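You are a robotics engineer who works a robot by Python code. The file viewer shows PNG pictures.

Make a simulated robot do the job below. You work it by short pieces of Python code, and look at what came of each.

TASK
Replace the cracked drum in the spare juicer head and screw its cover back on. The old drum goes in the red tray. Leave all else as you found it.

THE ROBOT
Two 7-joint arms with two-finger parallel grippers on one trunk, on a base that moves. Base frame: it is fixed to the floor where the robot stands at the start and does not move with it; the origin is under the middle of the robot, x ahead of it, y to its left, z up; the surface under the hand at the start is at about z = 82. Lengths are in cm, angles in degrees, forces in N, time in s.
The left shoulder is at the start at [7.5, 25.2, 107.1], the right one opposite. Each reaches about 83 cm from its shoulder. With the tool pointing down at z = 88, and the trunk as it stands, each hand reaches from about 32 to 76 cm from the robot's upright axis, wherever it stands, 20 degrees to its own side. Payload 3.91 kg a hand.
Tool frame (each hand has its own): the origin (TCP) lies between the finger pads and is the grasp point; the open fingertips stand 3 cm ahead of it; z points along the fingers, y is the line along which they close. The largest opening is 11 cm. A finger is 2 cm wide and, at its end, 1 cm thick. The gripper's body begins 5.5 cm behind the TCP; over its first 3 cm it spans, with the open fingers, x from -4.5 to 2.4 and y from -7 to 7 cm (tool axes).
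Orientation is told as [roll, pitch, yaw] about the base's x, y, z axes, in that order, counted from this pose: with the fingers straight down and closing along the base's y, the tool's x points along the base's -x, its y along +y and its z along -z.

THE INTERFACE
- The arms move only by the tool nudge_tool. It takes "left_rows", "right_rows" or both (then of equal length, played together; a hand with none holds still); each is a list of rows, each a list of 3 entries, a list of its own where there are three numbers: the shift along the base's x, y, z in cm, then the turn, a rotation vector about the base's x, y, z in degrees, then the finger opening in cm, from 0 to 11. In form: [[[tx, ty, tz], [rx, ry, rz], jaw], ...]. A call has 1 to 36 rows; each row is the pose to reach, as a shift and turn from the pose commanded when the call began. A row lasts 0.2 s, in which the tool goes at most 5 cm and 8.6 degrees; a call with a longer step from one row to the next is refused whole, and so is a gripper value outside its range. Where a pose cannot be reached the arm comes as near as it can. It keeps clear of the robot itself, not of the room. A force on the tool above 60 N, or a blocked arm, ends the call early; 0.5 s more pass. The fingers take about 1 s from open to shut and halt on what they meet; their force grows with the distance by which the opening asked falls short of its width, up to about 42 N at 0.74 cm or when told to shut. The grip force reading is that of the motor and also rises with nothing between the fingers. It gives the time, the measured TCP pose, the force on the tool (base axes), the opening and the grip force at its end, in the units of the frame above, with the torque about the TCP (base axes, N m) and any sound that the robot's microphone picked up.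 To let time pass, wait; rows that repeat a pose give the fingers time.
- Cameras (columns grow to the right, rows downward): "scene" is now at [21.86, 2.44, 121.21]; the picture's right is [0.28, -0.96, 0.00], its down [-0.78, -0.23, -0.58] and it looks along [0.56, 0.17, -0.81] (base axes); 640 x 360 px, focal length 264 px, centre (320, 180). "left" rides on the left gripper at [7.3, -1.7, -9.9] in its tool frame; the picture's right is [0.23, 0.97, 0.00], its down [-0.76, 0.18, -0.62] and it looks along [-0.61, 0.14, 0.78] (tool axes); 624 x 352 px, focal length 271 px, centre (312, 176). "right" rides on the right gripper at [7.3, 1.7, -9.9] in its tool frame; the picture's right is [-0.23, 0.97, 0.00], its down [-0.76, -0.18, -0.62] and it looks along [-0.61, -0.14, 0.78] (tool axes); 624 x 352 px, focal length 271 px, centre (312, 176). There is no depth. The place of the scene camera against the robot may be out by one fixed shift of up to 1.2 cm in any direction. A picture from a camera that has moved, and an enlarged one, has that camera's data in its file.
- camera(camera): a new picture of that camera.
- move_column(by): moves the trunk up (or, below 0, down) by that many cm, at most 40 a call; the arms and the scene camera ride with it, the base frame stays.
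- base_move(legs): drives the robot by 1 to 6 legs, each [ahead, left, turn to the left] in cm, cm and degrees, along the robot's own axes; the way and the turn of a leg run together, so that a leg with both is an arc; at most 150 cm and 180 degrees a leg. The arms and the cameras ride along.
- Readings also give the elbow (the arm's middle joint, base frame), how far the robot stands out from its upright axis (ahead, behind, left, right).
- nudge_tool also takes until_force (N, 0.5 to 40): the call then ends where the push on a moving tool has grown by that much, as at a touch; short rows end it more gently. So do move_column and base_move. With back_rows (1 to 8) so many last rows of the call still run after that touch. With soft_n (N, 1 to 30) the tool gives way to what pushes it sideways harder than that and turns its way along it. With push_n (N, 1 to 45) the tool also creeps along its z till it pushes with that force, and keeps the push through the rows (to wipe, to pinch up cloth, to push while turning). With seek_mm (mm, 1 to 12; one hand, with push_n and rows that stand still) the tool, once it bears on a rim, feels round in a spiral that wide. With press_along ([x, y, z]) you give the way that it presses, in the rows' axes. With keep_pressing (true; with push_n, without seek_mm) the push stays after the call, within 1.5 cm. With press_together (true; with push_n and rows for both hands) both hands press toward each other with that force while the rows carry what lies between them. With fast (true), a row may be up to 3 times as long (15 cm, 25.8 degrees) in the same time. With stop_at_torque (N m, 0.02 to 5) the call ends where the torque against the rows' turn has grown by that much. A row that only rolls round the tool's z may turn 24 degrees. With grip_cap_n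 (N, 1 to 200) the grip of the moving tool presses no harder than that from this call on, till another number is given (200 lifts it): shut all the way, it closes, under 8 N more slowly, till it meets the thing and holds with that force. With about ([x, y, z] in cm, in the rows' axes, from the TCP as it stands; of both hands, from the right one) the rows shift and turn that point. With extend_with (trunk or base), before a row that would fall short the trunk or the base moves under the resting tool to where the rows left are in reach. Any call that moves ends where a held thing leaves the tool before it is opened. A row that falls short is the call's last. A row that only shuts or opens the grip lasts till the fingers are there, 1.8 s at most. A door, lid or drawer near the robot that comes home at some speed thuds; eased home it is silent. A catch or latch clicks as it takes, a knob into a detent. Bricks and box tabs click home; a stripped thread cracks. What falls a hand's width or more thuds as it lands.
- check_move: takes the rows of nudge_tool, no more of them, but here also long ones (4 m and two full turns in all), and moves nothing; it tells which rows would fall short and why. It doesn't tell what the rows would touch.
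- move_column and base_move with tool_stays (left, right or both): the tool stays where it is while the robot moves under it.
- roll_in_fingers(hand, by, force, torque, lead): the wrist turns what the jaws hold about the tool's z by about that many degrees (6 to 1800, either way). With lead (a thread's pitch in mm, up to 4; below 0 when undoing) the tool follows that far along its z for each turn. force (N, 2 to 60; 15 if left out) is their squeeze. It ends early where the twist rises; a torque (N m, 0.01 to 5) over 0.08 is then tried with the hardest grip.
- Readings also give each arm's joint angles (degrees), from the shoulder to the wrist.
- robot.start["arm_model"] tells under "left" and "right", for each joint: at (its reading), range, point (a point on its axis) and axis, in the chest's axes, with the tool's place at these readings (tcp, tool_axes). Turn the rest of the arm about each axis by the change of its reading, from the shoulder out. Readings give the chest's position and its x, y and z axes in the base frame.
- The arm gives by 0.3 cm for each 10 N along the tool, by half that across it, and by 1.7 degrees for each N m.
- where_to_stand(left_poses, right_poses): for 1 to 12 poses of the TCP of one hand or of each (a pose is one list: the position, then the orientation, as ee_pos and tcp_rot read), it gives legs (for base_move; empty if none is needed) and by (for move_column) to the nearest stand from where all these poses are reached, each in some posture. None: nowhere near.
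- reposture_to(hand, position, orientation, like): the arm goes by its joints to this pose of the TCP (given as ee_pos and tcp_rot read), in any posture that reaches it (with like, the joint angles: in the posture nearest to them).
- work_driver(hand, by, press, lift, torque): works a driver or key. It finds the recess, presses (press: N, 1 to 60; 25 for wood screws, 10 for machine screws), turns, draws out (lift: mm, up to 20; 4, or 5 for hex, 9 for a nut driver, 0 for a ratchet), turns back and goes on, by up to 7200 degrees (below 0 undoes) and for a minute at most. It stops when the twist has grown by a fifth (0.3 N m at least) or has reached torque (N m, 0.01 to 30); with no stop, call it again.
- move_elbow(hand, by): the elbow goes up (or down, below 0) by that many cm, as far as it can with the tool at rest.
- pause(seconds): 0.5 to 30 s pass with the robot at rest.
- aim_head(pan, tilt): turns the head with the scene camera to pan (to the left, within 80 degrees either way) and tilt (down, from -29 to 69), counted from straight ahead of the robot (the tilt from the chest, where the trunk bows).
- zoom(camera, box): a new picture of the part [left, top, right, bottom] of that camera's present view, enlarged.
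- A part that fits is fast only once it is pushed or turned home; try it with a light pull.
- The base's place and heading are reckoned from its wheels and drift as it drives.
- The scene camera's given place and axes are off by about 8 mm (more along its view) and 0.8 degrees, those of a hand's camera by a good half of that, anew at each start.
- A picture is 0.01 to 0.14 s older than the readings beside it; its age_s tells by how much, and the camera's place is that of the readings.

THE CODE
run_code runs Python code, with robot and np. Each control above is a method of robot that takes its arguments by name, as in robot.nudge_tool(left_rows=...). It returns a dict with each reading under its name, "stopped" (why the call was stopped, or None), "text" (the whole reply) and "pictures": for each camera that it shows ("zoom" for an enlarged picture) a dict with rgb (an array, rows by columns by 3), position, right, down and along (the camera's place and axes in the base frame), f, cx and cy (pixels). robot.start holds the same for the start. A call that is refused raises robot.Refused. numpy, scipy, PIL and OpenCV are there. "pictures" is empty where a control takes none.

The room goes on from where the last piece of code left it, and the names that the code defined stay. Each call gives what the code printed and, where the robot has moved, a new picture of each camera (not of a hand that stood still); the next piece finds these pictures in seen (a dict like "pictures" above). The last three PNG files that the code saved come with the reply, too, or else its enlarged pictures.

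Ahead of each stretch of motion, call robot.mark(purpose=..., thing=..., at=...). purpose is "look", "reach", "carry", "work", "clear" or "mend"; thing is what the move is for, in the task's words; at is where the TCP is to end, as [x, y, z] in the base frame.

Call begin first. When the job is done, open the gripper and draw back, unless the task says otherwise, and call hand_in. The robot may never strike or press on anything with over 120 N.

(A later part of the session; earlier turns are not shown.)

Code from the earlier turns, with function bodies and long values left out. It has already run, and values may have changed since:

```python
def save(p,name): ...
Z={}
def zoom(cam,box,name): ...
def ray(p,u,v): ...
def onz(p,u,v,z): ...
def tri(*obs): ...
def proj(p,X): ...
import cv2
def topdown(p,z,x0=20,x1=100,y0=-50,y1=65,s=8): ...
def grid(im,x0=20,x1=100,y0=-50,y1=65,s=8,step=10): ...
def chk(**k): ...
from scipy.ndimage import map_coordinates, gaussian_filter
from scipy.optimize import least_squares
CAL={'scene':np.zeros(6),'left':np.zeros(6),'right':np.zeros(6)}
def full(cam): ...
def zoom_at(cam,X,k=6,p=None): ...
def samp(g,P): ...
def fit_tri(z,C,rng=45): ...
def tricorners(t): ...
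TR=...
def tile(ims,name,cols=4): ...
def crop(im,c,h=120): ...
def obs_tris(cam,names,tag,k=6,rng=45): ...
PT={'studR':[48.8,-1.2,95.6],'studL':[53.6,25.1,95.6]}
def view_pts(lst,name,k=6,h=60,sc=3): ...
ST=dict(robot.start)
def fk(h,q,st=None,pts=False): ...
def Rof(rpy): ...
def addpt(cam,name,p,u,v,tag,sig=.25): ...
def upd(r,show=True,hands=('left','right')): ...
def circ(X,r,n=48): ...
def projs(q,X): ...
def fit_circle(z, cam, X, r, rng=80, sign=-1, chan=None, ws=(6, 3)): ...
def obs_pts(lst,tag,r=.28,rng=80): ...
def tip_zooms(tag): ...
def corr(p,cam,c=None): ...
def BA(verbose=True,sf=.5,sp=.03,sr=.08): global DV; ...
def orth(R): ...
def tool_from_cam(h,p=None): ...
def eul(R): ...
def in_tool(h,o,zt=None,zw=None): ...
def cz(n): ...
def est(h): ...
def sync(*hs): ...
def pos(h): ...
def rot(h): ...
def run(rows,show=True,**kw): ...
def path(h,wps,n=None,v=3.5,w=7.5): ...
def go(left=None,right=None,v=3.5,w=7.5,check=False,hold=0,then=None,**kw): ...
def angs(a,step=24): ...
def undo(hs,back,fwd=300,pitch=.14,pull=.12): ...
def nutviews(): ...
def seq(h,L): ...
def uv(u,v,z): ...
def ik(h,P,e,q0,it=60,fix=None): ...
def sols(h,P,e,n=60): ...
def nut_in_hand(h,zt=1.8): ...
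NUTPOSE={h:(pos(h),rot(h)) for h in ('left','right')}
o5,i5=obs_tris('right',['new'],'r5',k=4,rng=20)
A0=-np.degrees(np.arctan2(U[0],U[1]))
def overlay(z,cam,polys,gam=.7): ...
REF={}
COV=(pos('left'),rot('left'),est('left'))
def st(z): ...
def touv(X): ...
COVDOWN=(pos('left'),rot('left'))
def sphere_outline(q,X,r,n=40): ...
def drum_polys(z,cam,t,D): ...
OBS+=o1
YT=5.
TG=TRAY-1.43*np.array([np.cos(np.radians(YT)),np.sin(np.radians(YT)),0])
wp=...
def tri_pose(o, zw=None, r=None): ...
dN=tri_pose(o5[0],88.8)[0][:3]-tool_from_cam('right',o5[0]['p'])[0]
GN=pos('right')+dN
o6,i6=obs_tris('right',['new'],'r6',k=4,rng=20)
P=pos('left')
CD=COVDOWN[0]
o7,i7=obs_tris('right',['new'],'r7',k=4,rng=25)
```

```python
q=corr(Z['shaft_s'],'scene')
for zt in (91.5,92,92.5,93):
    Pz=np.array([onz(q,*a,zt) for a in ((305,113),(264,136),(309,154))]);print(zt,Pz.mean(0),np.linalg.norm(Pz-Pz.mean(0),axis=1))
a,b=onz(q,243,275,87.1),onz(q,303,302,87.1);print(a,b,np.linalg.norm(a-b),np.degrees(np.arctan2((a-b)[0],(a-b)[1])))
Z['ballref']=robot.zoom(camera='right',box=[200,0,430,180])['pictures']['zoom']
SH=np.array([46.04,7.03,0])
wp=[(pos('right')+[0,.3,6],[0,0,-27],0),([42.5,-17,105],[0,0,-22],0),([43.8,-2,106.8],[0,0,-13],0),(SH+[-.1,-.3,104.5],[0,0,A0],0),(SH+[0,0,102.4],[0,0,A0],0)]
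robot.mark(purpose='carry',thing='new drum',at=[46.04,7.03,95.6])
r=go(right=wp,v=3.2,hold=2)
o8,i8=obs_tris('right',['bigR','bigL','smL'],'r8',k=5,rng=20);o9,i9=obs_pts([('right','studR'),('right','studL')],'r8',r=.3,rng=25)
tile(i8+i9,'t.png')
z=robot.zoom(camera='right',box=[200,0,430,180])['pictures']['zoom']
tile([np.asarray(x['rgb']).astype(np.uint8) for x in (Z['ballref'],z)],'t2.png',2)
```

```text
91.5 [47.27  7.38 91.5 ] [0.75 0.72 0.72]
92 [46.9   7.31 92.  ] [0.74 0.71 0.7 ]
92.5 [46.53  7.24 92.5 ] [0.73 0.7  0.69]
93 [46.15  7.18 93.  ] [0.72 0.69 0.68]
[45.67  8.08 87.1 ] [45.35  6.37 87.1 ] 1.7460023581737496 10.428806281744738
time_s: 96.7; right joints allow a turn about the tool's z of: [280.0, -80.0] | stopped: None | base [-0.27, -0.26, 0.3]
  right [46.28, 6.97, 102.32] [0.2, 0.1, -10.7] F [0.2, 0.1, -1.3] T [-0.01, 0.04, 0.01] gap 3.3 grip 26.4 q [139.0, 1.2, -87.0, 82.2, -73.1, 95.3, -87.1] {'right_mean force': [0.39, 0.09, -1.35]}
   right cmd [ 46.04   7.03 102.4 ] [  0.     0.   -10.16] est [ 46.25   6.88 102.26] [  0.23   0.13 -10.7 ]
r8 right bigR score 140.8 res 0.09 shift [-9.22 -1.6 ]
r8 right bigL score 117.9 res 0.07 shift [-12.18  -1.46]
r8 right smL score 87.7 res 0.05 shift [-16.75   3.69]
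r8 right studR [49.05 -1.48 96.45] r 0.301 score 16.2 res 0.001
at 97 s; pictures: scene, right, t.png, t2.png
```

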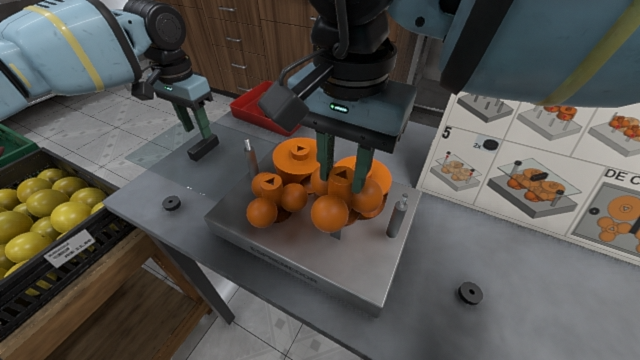

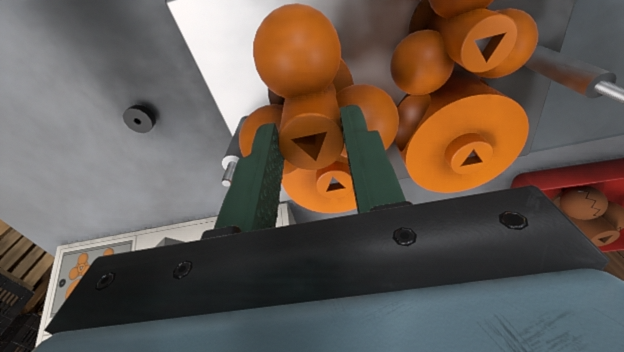

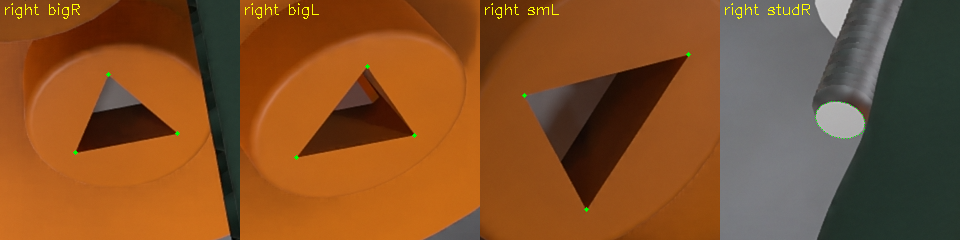

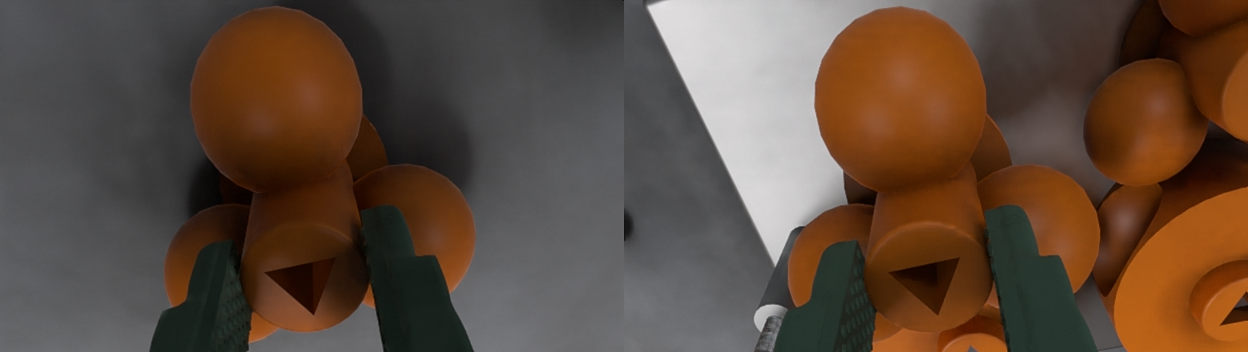

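```python
def pnp(h,obs,prior=(.15,.2)):
    def f(d):
        r=[]
        for o in obs:
            q=corr(o['p'],h,CAL[h]+np.r_[d,0]);X=tricorners(TR[o['name']]) if o['name'] in TR else [PT[o['name']]]
            r.append(((projs(q,X)-o['C'])*270/q['f']).ravel()/.15)
        return np.concatenate(r+[d/np.array([prior[0]]*3+[prior[1]]*3)])
    s=least_squares(f,np.zeros(6),loss='soft_l1',f_scale=2)
    p=obs[0]['p'];a=corr(p,h);b=corr(p,h,CAL[h]+np.r_[s.x,0]);P,R=tool_from_cam(h,p)
    Ra=np.stack([a['right'],a['down'],a['along']],1);Rb=np.stack([b['right'],b['down'],b['along']],1);dR=Rb@Ra.T
    return b['position']+dR@(P-a['position']),dR@R,s.cost
OBS+=o8+o9
BA(sf=.05,sp=.07,sr=.12)
P,R,c=pnp('right',o8+o9);print(P,eul(R),c)
Pg,Rg=tool_from_cam('right',o7[0]['p']);tp=tri_pose(o7[0])[0]
bot_t=Rg.T@(tp[:3]-[0,0,6.7]-Pg);top_t=Rg.T@(tp[:3]-Pg);print(bot_t,top_t)
print('bottom',P+R@bot_t,'top',P+R@top_t,'target',TR['old'][:4])
```

```text
cost 48.26271937868772 tip [0.97 0.09]
scene [ 0.07 -1.15 -0.03 -0.05 -0.09 -0.27 -0.  ] +- [0.13 0.14 0.15 0.21 0.19 0.17 0.05]
left [-0.42  0.18  0.58 -0.04  0.23  0.07  0.01] +- [0.02 0.03 0.05 0.08 0.07 0.07 0.05]
right [ 0.04  0.22  0.03 -0.17 -0.03  0.41  0.01] +- [0.02 0.03 0.06 0.1  0.08 0.08 0.05]
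bigR [ 54.92   5.42  93.88 169.77   1.09] +- [0.03 0.02 0.05 0.15 0.  ]
bigL [ 56.98  16.87  93.88 169.95   1.09] +- [0.03 0.03 0.05 0.16 0.  ]
smL [ 48.09  18.47  93.88 -10.09   1.09] +- [0.02 0.02 0.05 0.15 0.  ]
old [ 46.04   7.03  93.88 -10.19   1.09] +- [0.03 0.03 0.05 0.19 0.  ]
new [ 43.17 -26.61  88.85 -28.25   1.09] +- [0.05 0.06 0.08 0.23 0.  ]
studR [49.11 -1.37 96.5 ] +- [0.03 0.03 0.05]
studL [53.9  25.26 96.49] +- [0.03 0.03 0.05]
[ 46.25   6.94 102.26] [  0.26   0.08 -10.69] 2.43128519003204
[-0.04  0.01  8.35] [-0.02  0.01  1.65]
bottom [46.28  6.98 93.91] top [ 46.27   6.96 100.61] target [np.float64(46.04195623982123), np.float64(7.025339818015941), np.float64(93.88004868153966), np.float64(-10.185785634815257)]
at 97 s; pictures: none, as the robot has not moved
```

```python
P=pos('right')+[-.2,.07,0];E=[-.2,0,A0+.45]
r=go(right=[([P[0],P[1],102.0],E,0),([P[0],P[1],100.6],E,0)],v=.3,until_force=5)
if not r['stopped']:
    r=go(right=[([P[0],P[1],95.2],E,0)],v=.5,until_force=7)
zoom('scene',[290,180,396,260],'t')
```

```text
time_s: 98.8; right joints allow a turn about the tool's z of: [270.0, -80.0] | stopped: None | base [-0.27, -0.26, 0.3]
  right [46.0, 7.05, 100.53] [-0.4, -0.1, -10.3] F [-0.5, 0.2, -1.6] T [0.01, 0.02, 0.02] gap 3.3 grip 26.3 q [137.6, 1.2, -88.1, 83.6, -74.4, 94.2, -86.6] {}
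   right cmd [ 45.84   7.1  100.6 ] [-0.2   0.   -9.71] est [ 46.03   7.06 100.53] [ -0.33  -0.07 -10.21]
time_s: 102.0; right joints allow a turn about the tool's z of: [270.0, -80.0]; stopped in row 13 (right hand): the force on the tool changed by as much as was asked; the commanded pose now lies on the row's line, as far along as the tool got | stopped: stopped in row 13 (right hand): the force on the tool changed by as much as was asked; the commanded pose now lies on the row's line, as far along as the tool got | base [-0.27, -0.26, 0.3]
  right [45.85, 7.13, 95.58] [-0.3, -0.1, -10.3] F [-0.2, -0.2, -0.1] T [0.02, -0.03, 0.01] gap 3.3 grip 26.4 q [133.2, 1.7, -91.0, 86.5, -78.4, 90.3, -85.1] {}
   right cmd [45.9   7.03 95.62] [ -0.26  -0.07 -10.28] est [45.9   7.03 95.62] [ -0.26  -0.07 -10.28]
at 102 s; pictures: scene, right, t.png
```

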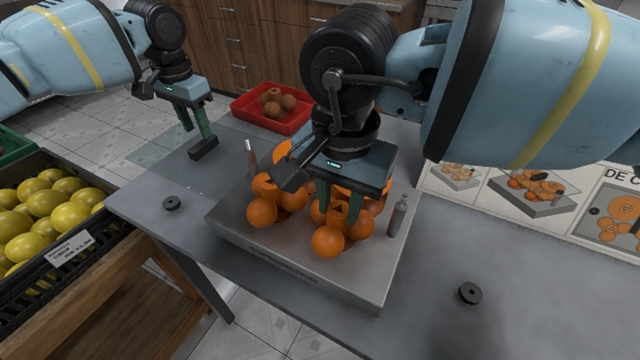

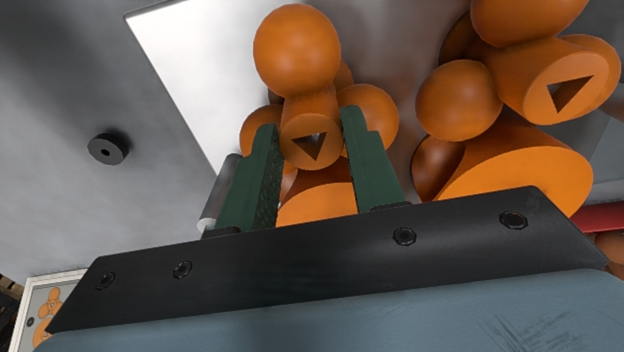

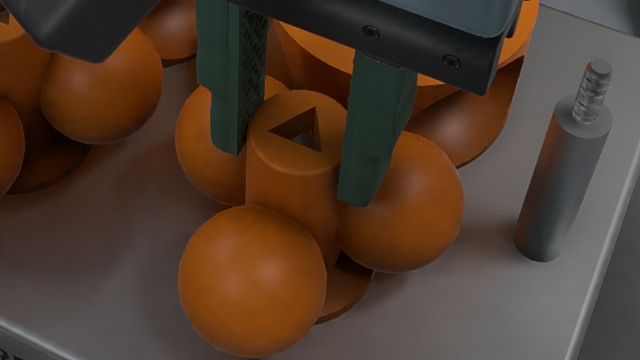

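```python
oo,ii=obs_tris('scene',['old','smL'],'s3',rng=25)
for o in oo:
    ref=[a for a in OBS if a['tag']=='s2' and a['name']==o['name']][0]
    n=lambda a:(a['C']-[a['p']['cx'],a['p']['cy']])/a['p']['f']*263.8
    print(o['name'],n(o)-n(ref),tri_pose(o),tri_pose(ref))
print(ST['chest position'],ST['chest axes'])
```

```text
s3 scene old score 47.8 res 0.06 shift [-4.01 -5.21]
s3 scene smL score 23.7 res 0.46 shift [-3.06 -3.4 ]
old [[0.19 0.52]
 [0.24 0.51]
 [0.22 0.48]] (array([ 46.14,   7.15,  93.91, -10.17]), np.float64(0.03563865619540252)) (array([ 46.16,   7.19,  93.86, -10.27]), np.float64(0.07158074175762863))
smL [[-0.12  0.88]
 [ 0.44  0.66]
 [ 0.47  0.71]] (array([48.82, 19.  , 93.11, -8.8 ]), np.float64(1.2904468915265568)) (array([ 48.28,  18.65,  93.78, -10.24]), np.float64(0.029348185193441623))
[5.83, -0.12, 108.43] [[0.8522, 0.0, -0.5233], [0.0, 1.0, 0.0001], [0.5233, -0.0001, 0.8522]]
at 102 s; pictures: 342_zoom.png, 343_zoom.png
```

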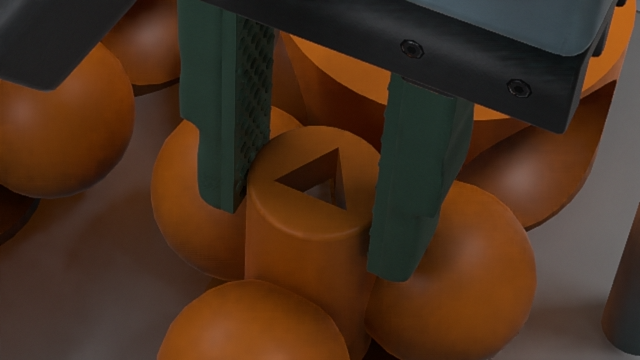

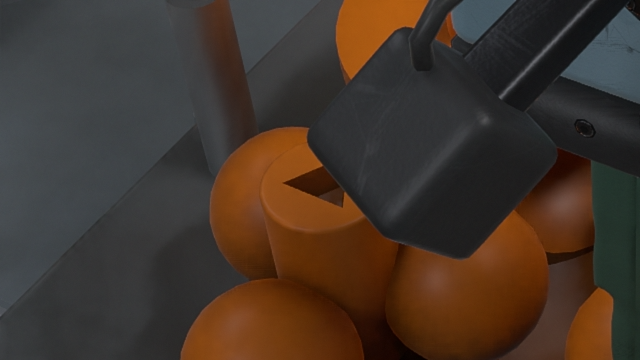

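```python
NP=NUTPOSE['right'][0]
robot.mark(purpose='clear',thing='new drum',at=(NP+[0,0,3.5]).tolist())
r=run({'right':[[[0,0,0],[0,0,0],4.6]]},show=False)
r=go(right=[(pos('right')+[0,0,4],[0,0,A0],4.6),([44.5,-2,102],[0,0,-6],4.6),(NP+[0,1,12],[0,0,-1],4.6),(NP+[0,0,3.5],[0,0,0],4.6)])
oo,ii=obs_tris('scene',['old','smL','bigR','bigL'],'s4',rng=25)
for o in oo:
    ref=[a for a in OBS if a['tag']=='s2' and a['name']==o['name']][0];print(o['name'],tri_pose(o,93.88)[0]-tri_pose(ref,93.88)[0])
robot.mark(purpose='reach',thing='cover',at=CD.tolist())
r=go(left=[(CD+[-.03,.04,.03],[0,0,A0],4.2)],v=1.8,then=0,hold=2,grip_cap_n=35)
a=zoom('left',[0,30,104,89],'holeR1');b=zoom('left',[470,130,574,189],'holeL1');c=zoom('left',[285,40,389,99],'handA1');d=zoom('left',[260,165,364,224],'handB1')
zoom('scene',[230,125,430,270],'t0')
tile([st(x) for x in (a,b,c,d)],'t.png',2)
```

```text
time_s: 105.3; right joints allow a turn about the tool's z of: [270.0, -70.0] | stopped: None | base [-0.27, -0.26, 0.3]
  right [44.95, -14.37, 88.95] [0.0, -0.1, -0.1] F [-0.5, 0.2, 1.0] T [0.02, -0.04, 0.01] gap 4.62 grip 0.0 q [124.3, 38.5, -92.2, 116.1, -88.4, 88.6, -102.3] {}
   right cmd [ 44.84 -14.38  88.97] [-0.  0. -0.] est [ 44.97 -14.28  88.99] [ 0.04 -0.07 -0.1 ]
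s4 scene old score 124.2 res 0.08 shift [-3.31 -4.9 ]
s4 scene smL score 106.8 res 0.07 shift [-2.56 -3.77]
s4 scene bigR score 136.3 res 0.05 shift [-5.18 -3.12]
s4 scene bigL score 126.0 res 0.08 shift [-2.75 -2.39]
old [ 0.02 -0.05  0.   -0.08]
smL [-0.   -0.01  0.   -0.02]
bigR [-0.   -0.01  0.    0.01]
bigL [-0.   -0.01  0.   -0.  ]
time_s: 107.8; left joints allow a turn about the tool's z of: [170.0, -160.0] | stopped: None | base [-0.27, -0.26, 0.3]
  left [62.06, 43.6, 85.85] [0.0, 0.0, -10.1] F [-0.5, -0.5, 0.1] T [-0.02, 0.01, 0.0] gap 2.16 grip 33.2 q [121.7, 48.8, -95.3, 63.3, 92.4, -85.4, 4.3] {'left_mean force': [-0.29, -0.07, 0.06]}
   left cmd [61.98 43.67 85.88] [  0.     0.   -10.16] est [62.11 43.63 85.94] [ -0.01   0.05 -10.07]
at 108 s; pictures: scene, right, left, handB1.png, t0.png, t.png
```

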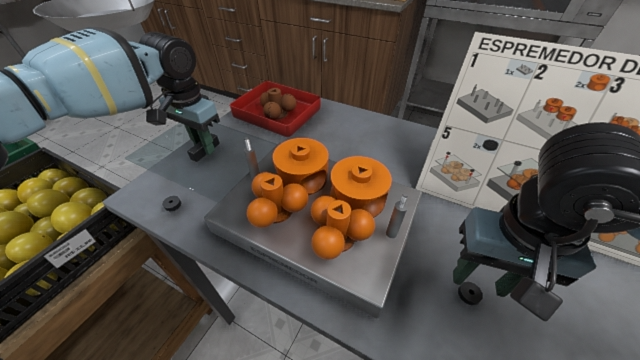

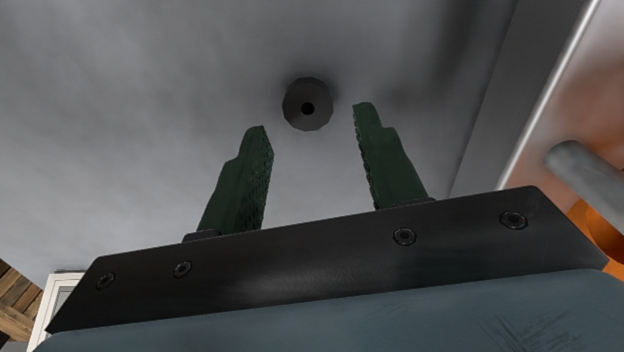

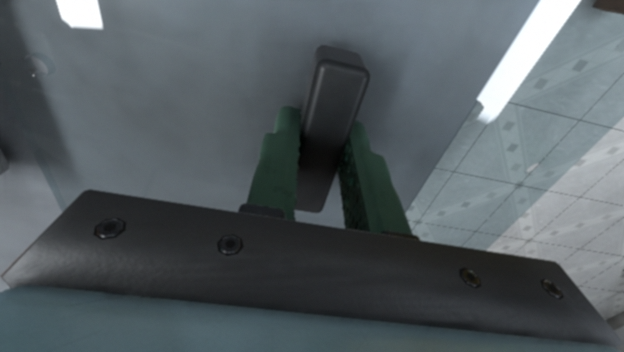

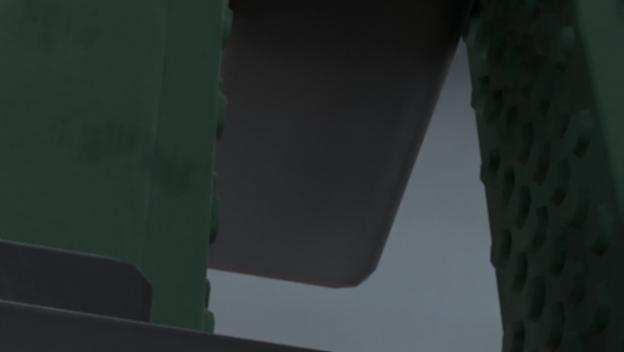

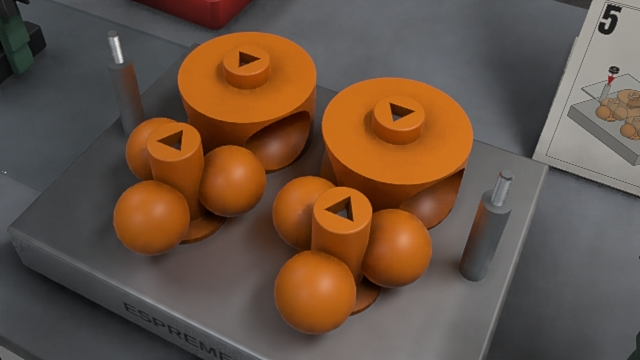

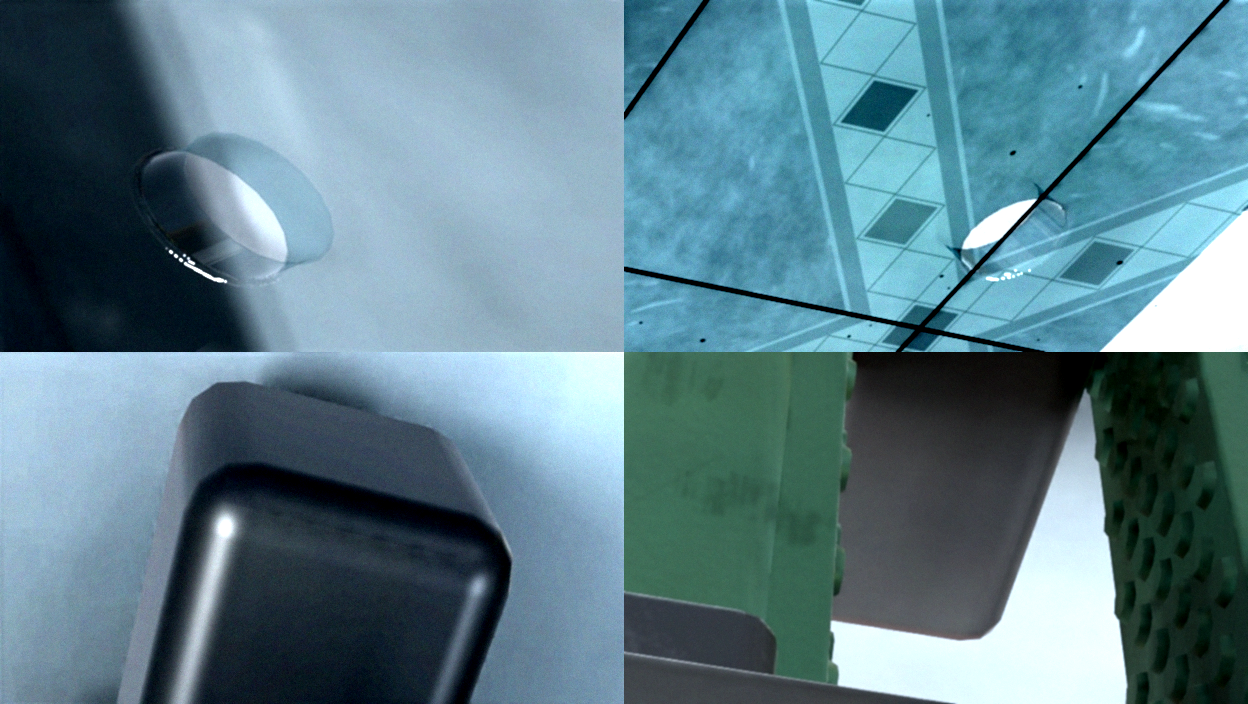

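```python
robot.mark(purpose='carry',thing='cover',at=COV[0].tolist())
P=pos('left')
r=go(left=[(P+[0,0,12],[0,0,A0],0),(uv(31.5,4.5,102),[0,0,A0],0),(uv(15,2,103.5),[0,0,A0],0),(COV[0]+[.1,.6,4.6],[0,0,A0],0),(COV[0]+[0,0,2.9],[0,0,A0],0)],v=3,hold=2)
o2,i2=obs_pts([('left','studL'),('left','studR')],'l9',r=.3,rng=30);o1,i1=obs_tris('left',['smL','bigR'],'l9',k=4,rng=20)
P1,R1,c1=pnp('left',o1+o2);P0,R0_,c0=pnp('left',REF['o7']);print(P1,eul(R1),c1);print(P0,eul(R0_),c0)
a=zoom('left',[0,30,104,89],'holeR2');b=zoom('left',[470,130,574,189],'holeL2')
zc=P1[2]-3.3
ims=[]
for z,n in ((a,'studR'),(b,'studL')):
    im=st(z).copy();q=corr(z,'left');o=[o for o in o2 if o['name']==n][0];X=onz(corr(o['p'],'left'),*o['C'][0],PT[n][2])
    for zz in (zc,zc-.5): cv2.polylines(im,[np.round((projs(q,circ([X[0],X[1],zz],.4))-.5)*16).astype(np.int32)],True,(255,0,0),1,cv2.LINE_AA,4)
    ims.append(im)
tile(i1+i2,'t1.png');tile(ims,'t.png',2)
```

```text
time_s: 112.1; left joints allow a turn about the tool's z of: [230.0, -120.0] | stopped: None | base [-0.27, -0.26, 0.3]
  left [51.49, 12.02, 100.95] [-0.1, -0.1, -10.1] F [-0.2, 0.3, -5.0] T [0.0, 0.0, -0.03] gap 2.16 grip 33.6 q [137.8, 29.1, -90.2, 95.0, 104.9, -96.3, 56.6] {'left_mean force': [-0.22, -0.15, -4.88]}
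   left cmd [ 51.51  11.95 101.  ] [  0.     0.   -10.16] est [ 51.54  12.02 100.98] [ -0.08  -0.07 -10.07]
l9 left studL [53.89 25.38 96.49] r 0.302 score 13.8 res 0.001
l9 left studR [49.15 -1.21 96.5 ] r 0.304 score 17.9 res 0.001
l9 left smL score 57.6 res 0.07 shift [7.7  1.62]
l9 left bigR score 92.1 res 0.18 shift [9.2 1.5]
[ 51.56  11.88 101.04] [ -0.07   0.01 -10.11] 2.5589412188590552
[51.53 11.89 98.07] [  0.11   0.04 -10.44] 1.757772707681002
at 112 s; pictures: scene, left, holeL2.png, t1.png, t.png
```

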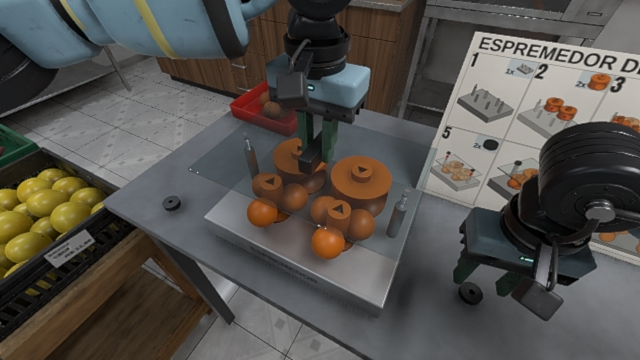

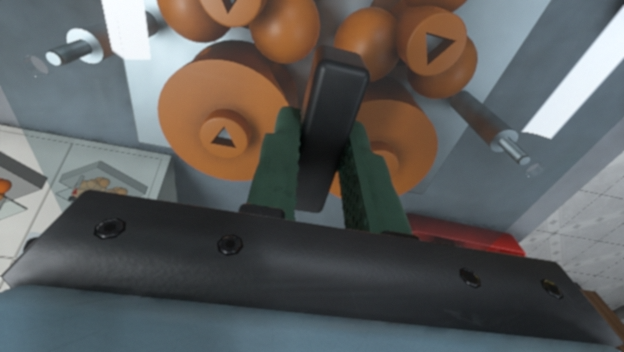

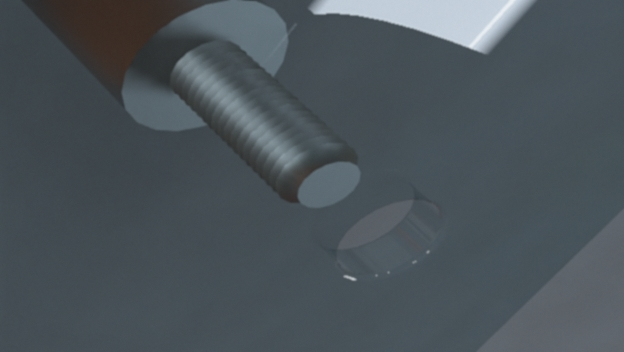

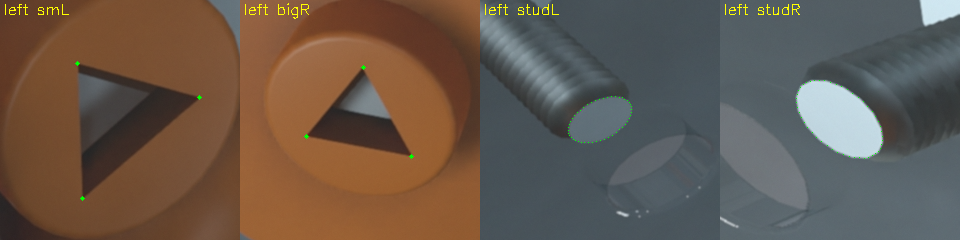

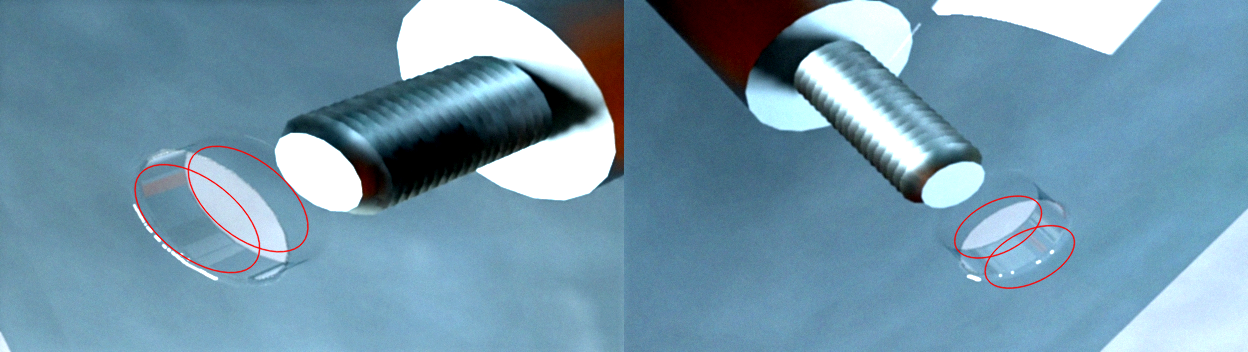

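```python
P=pos('left');E=[.1,0,A0-.3]
r=go(left=[(P+[0,0,-.6],E,0),([P[0],P[1],97.7],E,0)],v=.35,until_force=7)
print(pos('left'))
tile([np.asarray(x['rgb']).astype(np.uint8) for x in (REF['scene_L'],REF['scene_R'],zoom_at('scene',uv(13.5,0,95),6),zoom_at('scene',uv(-13.5,0,95),6))],'t.png',2)
```

```text
time_s: 115.2; left joints allow a turn about the tool's z of: [230.0, -120.0]; stopped in row 12 (left hand): the force on the tool changed by as much as was asked; the commanded pose now lies on the row's line, as far along as the tool got | stopped: stopped in row 12 (left hand): the force on the tool changed by as much as was asked; the commanded pose now lies on the row's line, as far along as the tool got | base [-0.27, -0.26, 0.3]
  left [51.57, 11.92, 97.96] [0.0, 0.0, -10.5] F [-0.9, 0.2, -2.3] T [0.01, 0.0, 0.08] gap 2.16 grip 33.2 q [134.9, 29.6, -91.2, 96.6, 102.2, -94.1, 56.9] {}
   left cmd [51.63 11.98 98.  ] [  0.     0.03 -10.48] est [51.63 11.98 98.  ] [  0.     0.03 -10.48]
[51.63 11.98 98.  ]
at 115 s; pictures: scene, left, t.png
```

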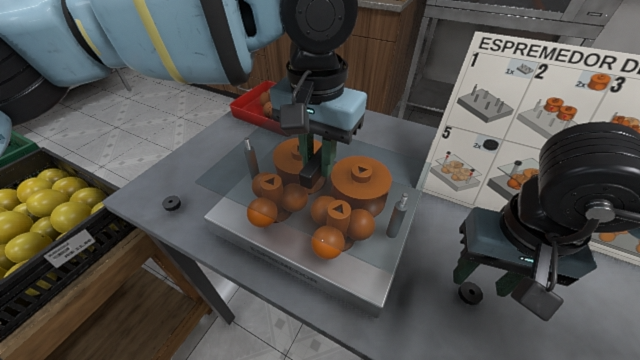

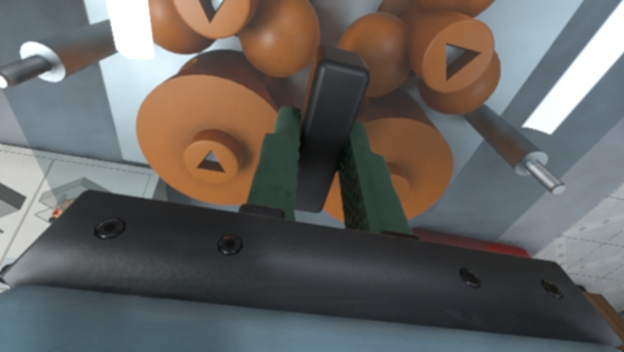

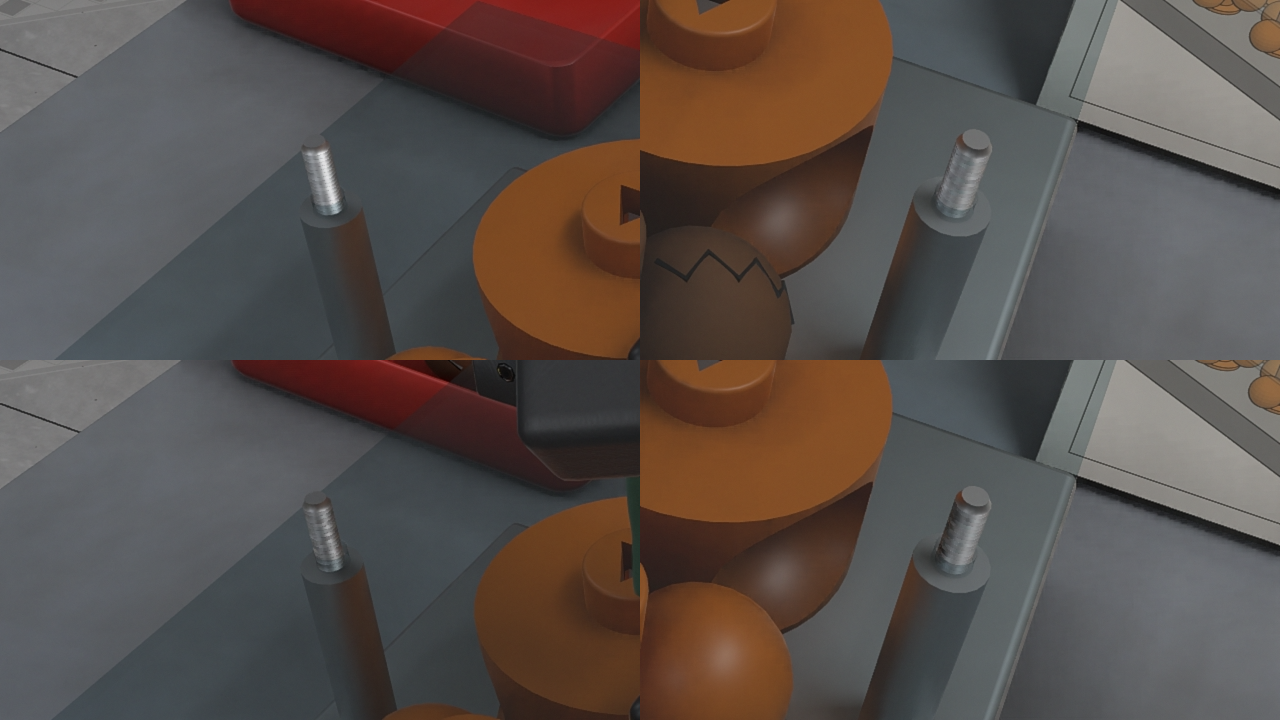

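```python
NPL=NUTPOSE['left'][0]
robot.mark(purpose='clear',thing='cover',at=(pos('left')+[0,0,4.5]).tolist())
r=run({'left':[[[0,0,0],[0,0,0],4.4]]},show=False)
robot.mark(purpose='reach',thing='cover nuts',at=NPL.tolist())
r=go(left=[(pos('left')+[0,0,4.2],[0,0,A0],4.6),([48.5,27,103.5],[0,0,0],4.6),(NPL+[0,-.8,12],[0,0,12],4.6),(NPL+[0,0,3.6],[0,0,15],4.6)])
def fit_nut(h,X,zfree=False):
    z=zoom_at(h,X,4);q=corr(z,h)
    Xc,rr,pts,s,res=fit_circle(z,h,X,.42,rng=30,sign=1)
    kw=dict(x0=Xc[0]-2.5,x1=Xc[0]+2.5,y0=Xc[1]-2.5,y1=Xc[1]+2.5,s=90)
    g=gaussian_filter(np.asarray(z['rgb']).astype(float).mean(-1),1)
    away=np.degrees(np.arctan2(*(Xc-q['position'])[1::-1]));A=np.radians(away+np.arange(-75,75.1,1.5));rs=np.arange(1.35,1.85,.005);E=[]
    for a in A:
        pr=samp(g,projs(q,Xc+rs[:,None]*np.array([np.cos(a),np.sin(a),0])));d=abs(pr[8:]-pr[:-8]);w=np.clip(d-.7*d.max(),0,None);E.append((w*rs[4:-4]).sum()/w.sum())
    E=np.array(E);M=np.stack([A*0+1,np.cos(A),np.sin(A),np.cos(12*A),np.sin(12*A)],1);c=np.linalg.lstsq(M,E,rcond=None)[0]
    vert=np.degrees(np.arctan2(c[4],c[3]))/12
    P,R=tool_from_cam(h,z);print(h,'hole',Xc,'r %.3f res %.3f'%(rr,res),'rim',c[:3],'amp %.3f vertex at %.1f'%(np.hypot(*c[3:]),vert),'from TCP',Xc-P,'tool',R.T@(Xc-P))
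    im=overlay(z,h,[circ(Xc,rr),np.array([Xc+1.6*np.array([np.cos(a),np.sin(a),0]) for a in np.radians(vert+30*np.arange(12))])],.5)
    return Xc,vert,P,im
fl=fit_nut('left',np.r_[NPL[:2],83.2]);fr=fit_nut('right',np.r_[NP[:2],83.25])
tile([fl[3],fr[3]],'t.png',2)
```

```text
time_s: 119.1; left joints allow a turn about the tool's z of: [220.0, -120.0] | stopped: None | base [-0.27, -0.26, 0.3]
  left [45.72, 40.22, 88.9] [0.2, 0.3, 15.0] F [-0.1, 0.5, -0.5] T [-0.02, 0.01, 0.01] gap 4.68 grip 0.0 q [127.7, 73.9, -96.6, 111.3, 91.5, -89.2, 52.3] {}
   left cmd [45.87 40.27 88.85] [ 0.  0. 15.] est [45.66 40.19 88.93] [ 0.2   0.3  15.03]
left hole [45.9  40.38 83.2 ] r 0.436 res 0.001 rim [ 1.61 -0.   -0.  ] amp 0.022 vertex at 14.5 from TCP [ 0.3   0.22 -5.76] tool [-0.38  0.12  5.76]
right hole [ 44.95 -14.38  83.25] r 0.438 res 0.001 rim [1.6 0.  0. ] amp 0.022 vertex at 8.8 from TCP [-0.04 -0.19 -5.79] tool [ 0.04 -0.2   5.79]
at 119 s; pictures: scene, left, t.png
```

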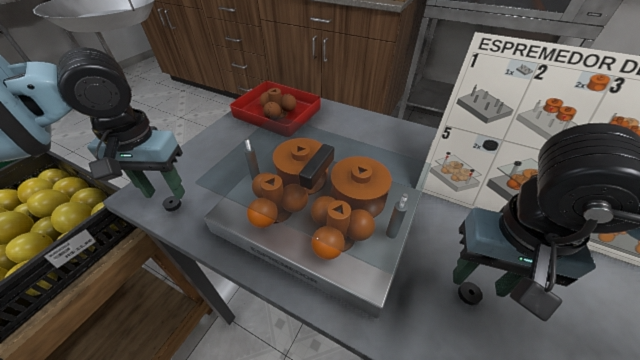

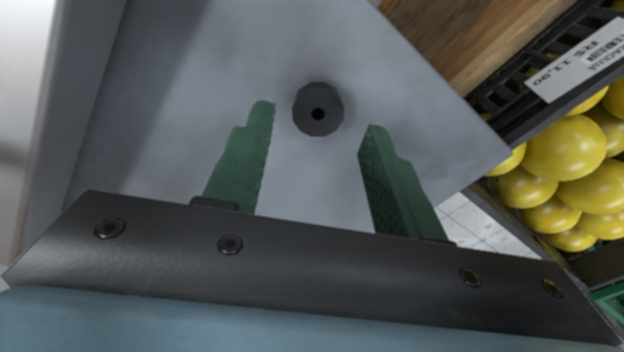

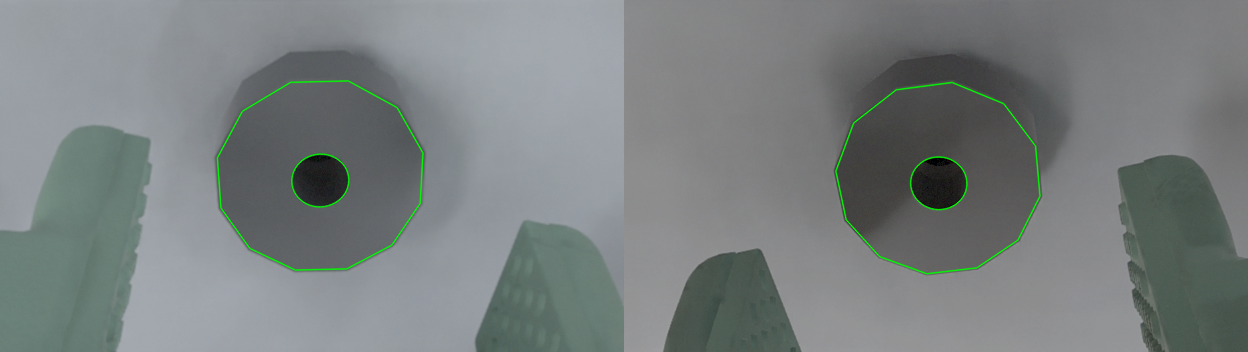

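```python
GL=np.r_[pos('left')[:2]+[.22,.17],85.3];GR=np.r_[pos('right')[:2]+[0,-.14],85.42]
r=go(left=[(GL,[-.1,-.2,29.5],4.4)],right=[(GR,[0,0,23.8],4.4)],v=1.1)
fl=fit_nut('left',fl[0]);fr=fit_nut('right',fr[0])
```

```text
time_s: 120.8; left joints allow a turn about the tool's z of: [230.0, -100.0]; right joints allow a turn about the tool's z of: [300.0, -40.0] | stopped: None | base [-0.27, -0.26, 0.3]
  left [46.04, 40.46, 85.4] [-0.3, -0.3, 29.6] F [-0.2, -1.1, -0.5] T [-0.03, -0.02, -0.03] gap 4.37 grip 0.1 q [123.4, 73.9, -97.6, 110.7, 88.3, -84.1, 66.4] {}
  right [45.07, -14.35, 85.52] [0.1, -0.1, 23.6] F [-0.2, -0.2, 0.5] T [-0.02, -0.02, -0.02] gap 4.31 grip 0.1 q [120.4, 38.5, -94.0, 115.8, -92.8, 86.1, -126.2] {}
   left cmd [46.09 40.44 85.3 ] [-0.1 -0.2 29.5] est [46.03 40.4  85.39] [-0.3  -0.25 29.54]
   right cmd [ 44.84 -14.52  85.42] [ 0.   0.  23.8] est [ 45.02 -14.38  85.52] [ 0.05 -0.02 23.52]
left hole [46.01 40.39 83.2 ] r 0.436 res 0.001 rim [ 1.61 -0.   -0.  ] amp 0.023 vertex at 14.3 from TCP [-0.    0.05 -2.19] tool [-0.01  0.05  2.19]
right hole [ 44.99 -14.46  83.25] r 0.442 res 0.001 rim [ 1.61 -0.   -0.  ] amp 0.023 vertex at 8.6 from TCP [ 0.01 -0.04 -2.27] tool [ 0.   -0.05  2.27]
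at 121 s; pictures: scene, right, left, 392_zoom.png, 394_zoom.png
```

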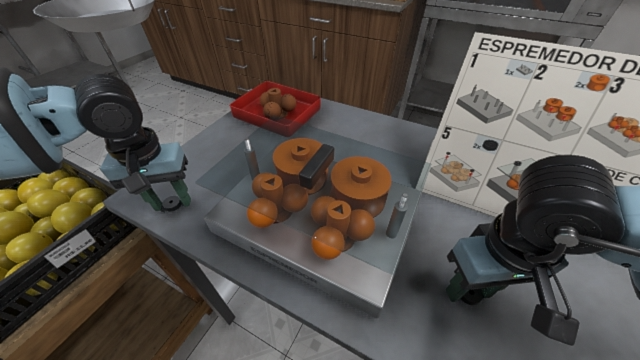

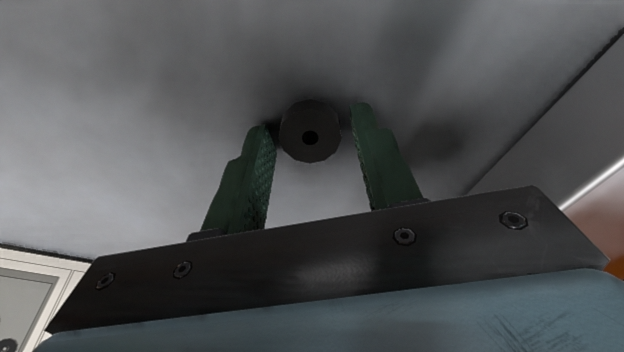

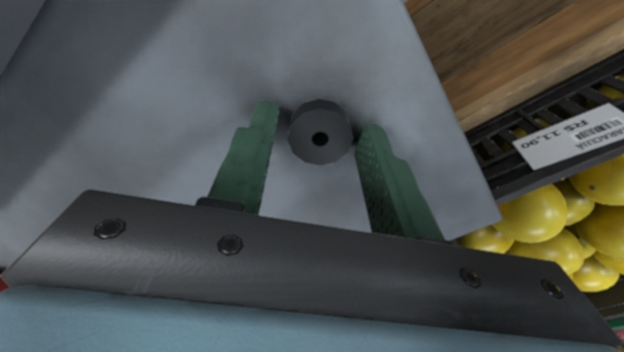

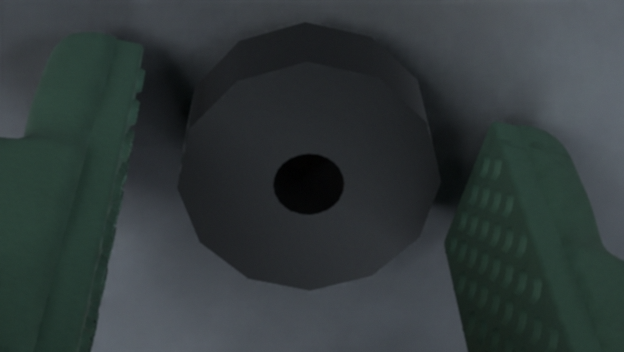

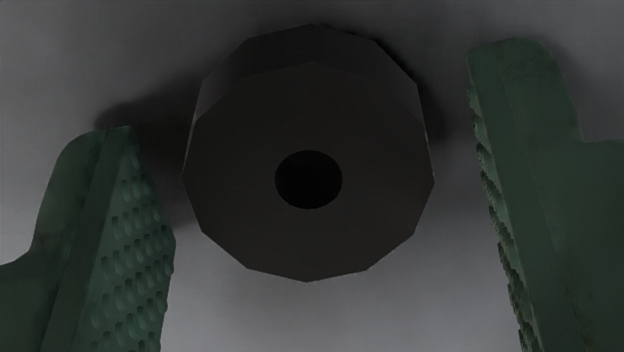

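```python
r=run({h:[[[0,0,0],[0,0,0],0]] for h in ('left','right')},grip_cap_n=20)
fl=fit_nut('left',fl[0]);fr=fit_nut('right',fr[0])
NT={}
for h,f in (('left',fl),('right',fr)):
    P,R=tool_from_cam(h);NT[h]=R.T@(f[0]-P)
SL=np.r_[PT['studL'][:2],0];SR=np.r_[PT['studR'][:2],0]
wl=[(pos('left')+[0,0,9],[0,0,40],0),([50,33,102],[0,0,72],0),(SL+[0,0,103],[0,0,92],0),(SL+[0,0,100.4],[0,0,95],0)]
wr=[(pos('right')+[0,0,9],[0,0,25],0),([47,-8,102],[0,0,33],0),(SR+[0,0,103],[0,0,39],0),(SR+[0,0,100.4],[0,0,40],0)]
go(left=wl,right=wr,check=True)
if min(r['left_finger_gap'],r['right_finger_gap'])>2.7:
    robot.mark(purpose='carry',thing='cover nuts',at=(SR+[0,0,98.8]).tolist())
    r=go(left=wl,right=wr,hold=2)
    ims=[]
    for h,names,s in (('left',['smL'],'studL'),('right',['old'],'studR')):
        o,i=obs_tris(h,names,h[0]+'10',k=4,rng=20);ims+=i
        P,R,c=pnp(h,o);print(h,P,eul(R),c,'nut bottom - stud',P+R@(NT[h]+[0,0,1])-PT[s])
        Pc,Rc=tool_from_cam(h);fit_nut(h,Pc+Rc@NT[h])
    tile(ims,'t.png');V1=view_pts([('scene',PT['studL']),('scene',PT['studR'])],'t2.png',h=130,sc=2)
```

```text
time_s: 122.2; left joints allow a turn about the tool's z of: [230.0, -100.0]; right joints allow a turn about the tool's z of: [300.0, -40.0] | stopped: None | base [-0.27, -0.26, 0.3]
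  left [46.03, 40.46, 85.41] [-0.2, -0.3, 29.6] F [1.1, -0.3, 0.4] T [0.02, -0.04, 0.02] gap 3.0 grip 20.6 q [123.4, 73.8, -97.5, 110.7, 88.3, -84.2, 66.5] {'left_mean force': [-0.2, -0.05, 0.25]}
  right [45.07, -14.34, 85.52] [0.1, -0.1, 23.5] F [-0.7, 1.4, -0.2] T [-0.01, 0.01, 0.02] gap 2.99 grip 19.9 q [120.3, 38.5, -94.0, 115.7, -92.8, 86.1, -126.2] {'right_mean force': [-0.11, 0.0, 0.12]}
   left cmd [46.09 40.44 85.3 ] [-0.1 -0.2 29.5] est [46.02 40.4  85.4 ] [-0.21 -0.27 29.53]
   right cmd [ 44.84 -14.52  85.42] [ 0.   0.  23.8] est [ 45.02 -14.38  85.52] [ 0.06 -0.02 23.46]
left hole [46.   40.38 83.2 ] r 0.436 res 0.001 rim [1.59 0.01 0.01] amp 0.021 vertex at 13.5 from TCP [-0.01  0.05 -2.19] tool [-0.01  0.05  2.19]
right hole [ 44.99 -14.46  83.25] r 0.442 res 0.001 rim [1.61 0.   0.  ] amp 0.020 vertex at 9.2 from TCP [ 0.02 -0.05 -2.27] tool [-0.   -0.06  2.27]
13 rows: every row is in reach
time_s: 125.3; left joints allow a turn about the tool's z of: [310.0, -30.0]; right joints allow a turn about the tool's z of: [330.0, -30.0] | stopped: None | base [-0.27, -0.26, 0.3]
  left [53.61, 25.25, 100.64] [-0.1, 0.3, 94.9] F [-0.2, -0.2, 0.8] T [-0.02, 0.0, 0.02] gap 3.0 grip 20.5 q [138.7, 45.2, -93.4, 94.7, 102.8, -97.5, 144.9] {'left_mean force': [0.11, -0.04, -0.34]}
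  right [49.22, -1.24, 100.51] [-0.2, -0.1, 39.7] F [0.6, 0.2, -0.3] T [0.02, -0.03, 0.03] gap 2.99 grip 19.0 q [133.5, 13.8, -84.4, 89.8, -78.5, 98.2, -142.3] {'right_mean force': [-0.1, -0.08, -0.54]}
   left cmd [ 53.9   25.26 100.4 ] [ 0.  0. 95.] est [ 53.7   25.23 100.64] [-0.09  0.26 94.95]
   right cmd [ 49.11  -1.37 100.4 ] [ 0.  0. 40.] est [ 49.29  -1.32 100.45] [-0.15 -0.12 39.71]
l10 left smL score 62.2 res 0.06 shift [ 7.14 -1.07]
left [ 53.84  25.23 100.56] [-0.16  0.21 94.9 ] 1.1987985327966166 nut bottom - stud [-0.11 -0.04  0.87]
left hole [53.75 25.2  98.44] r 0.437 res 0.001 rim [ 1.7   0.02 -0.11] amp 0.025 vertex at -11.4 from TCP [-0.05 -0.01 -2.19] tool [-0.01  0.05  2.19]
r10 right old score 48.4 res 0.04 shift [-10.77  -0.35]
right [ 49.3   -1.24 100.39] [-0.04 -0.14 39.77] 0.6692246238899395 nut bottom - stud [0.23 0.1  0.62]
right hole [49.43 -1.44 98.12] r 0.421 res 0.007 rim [ 1.62 -0.04 -0.  ] amp 0.024 vertex at -4.5 from TCP [ 0.07 -0.05 -2.27] tool [-0.02 -0.08  2.27]
at 125 s; pictures: scene, right, left, t.png, t2.png
```

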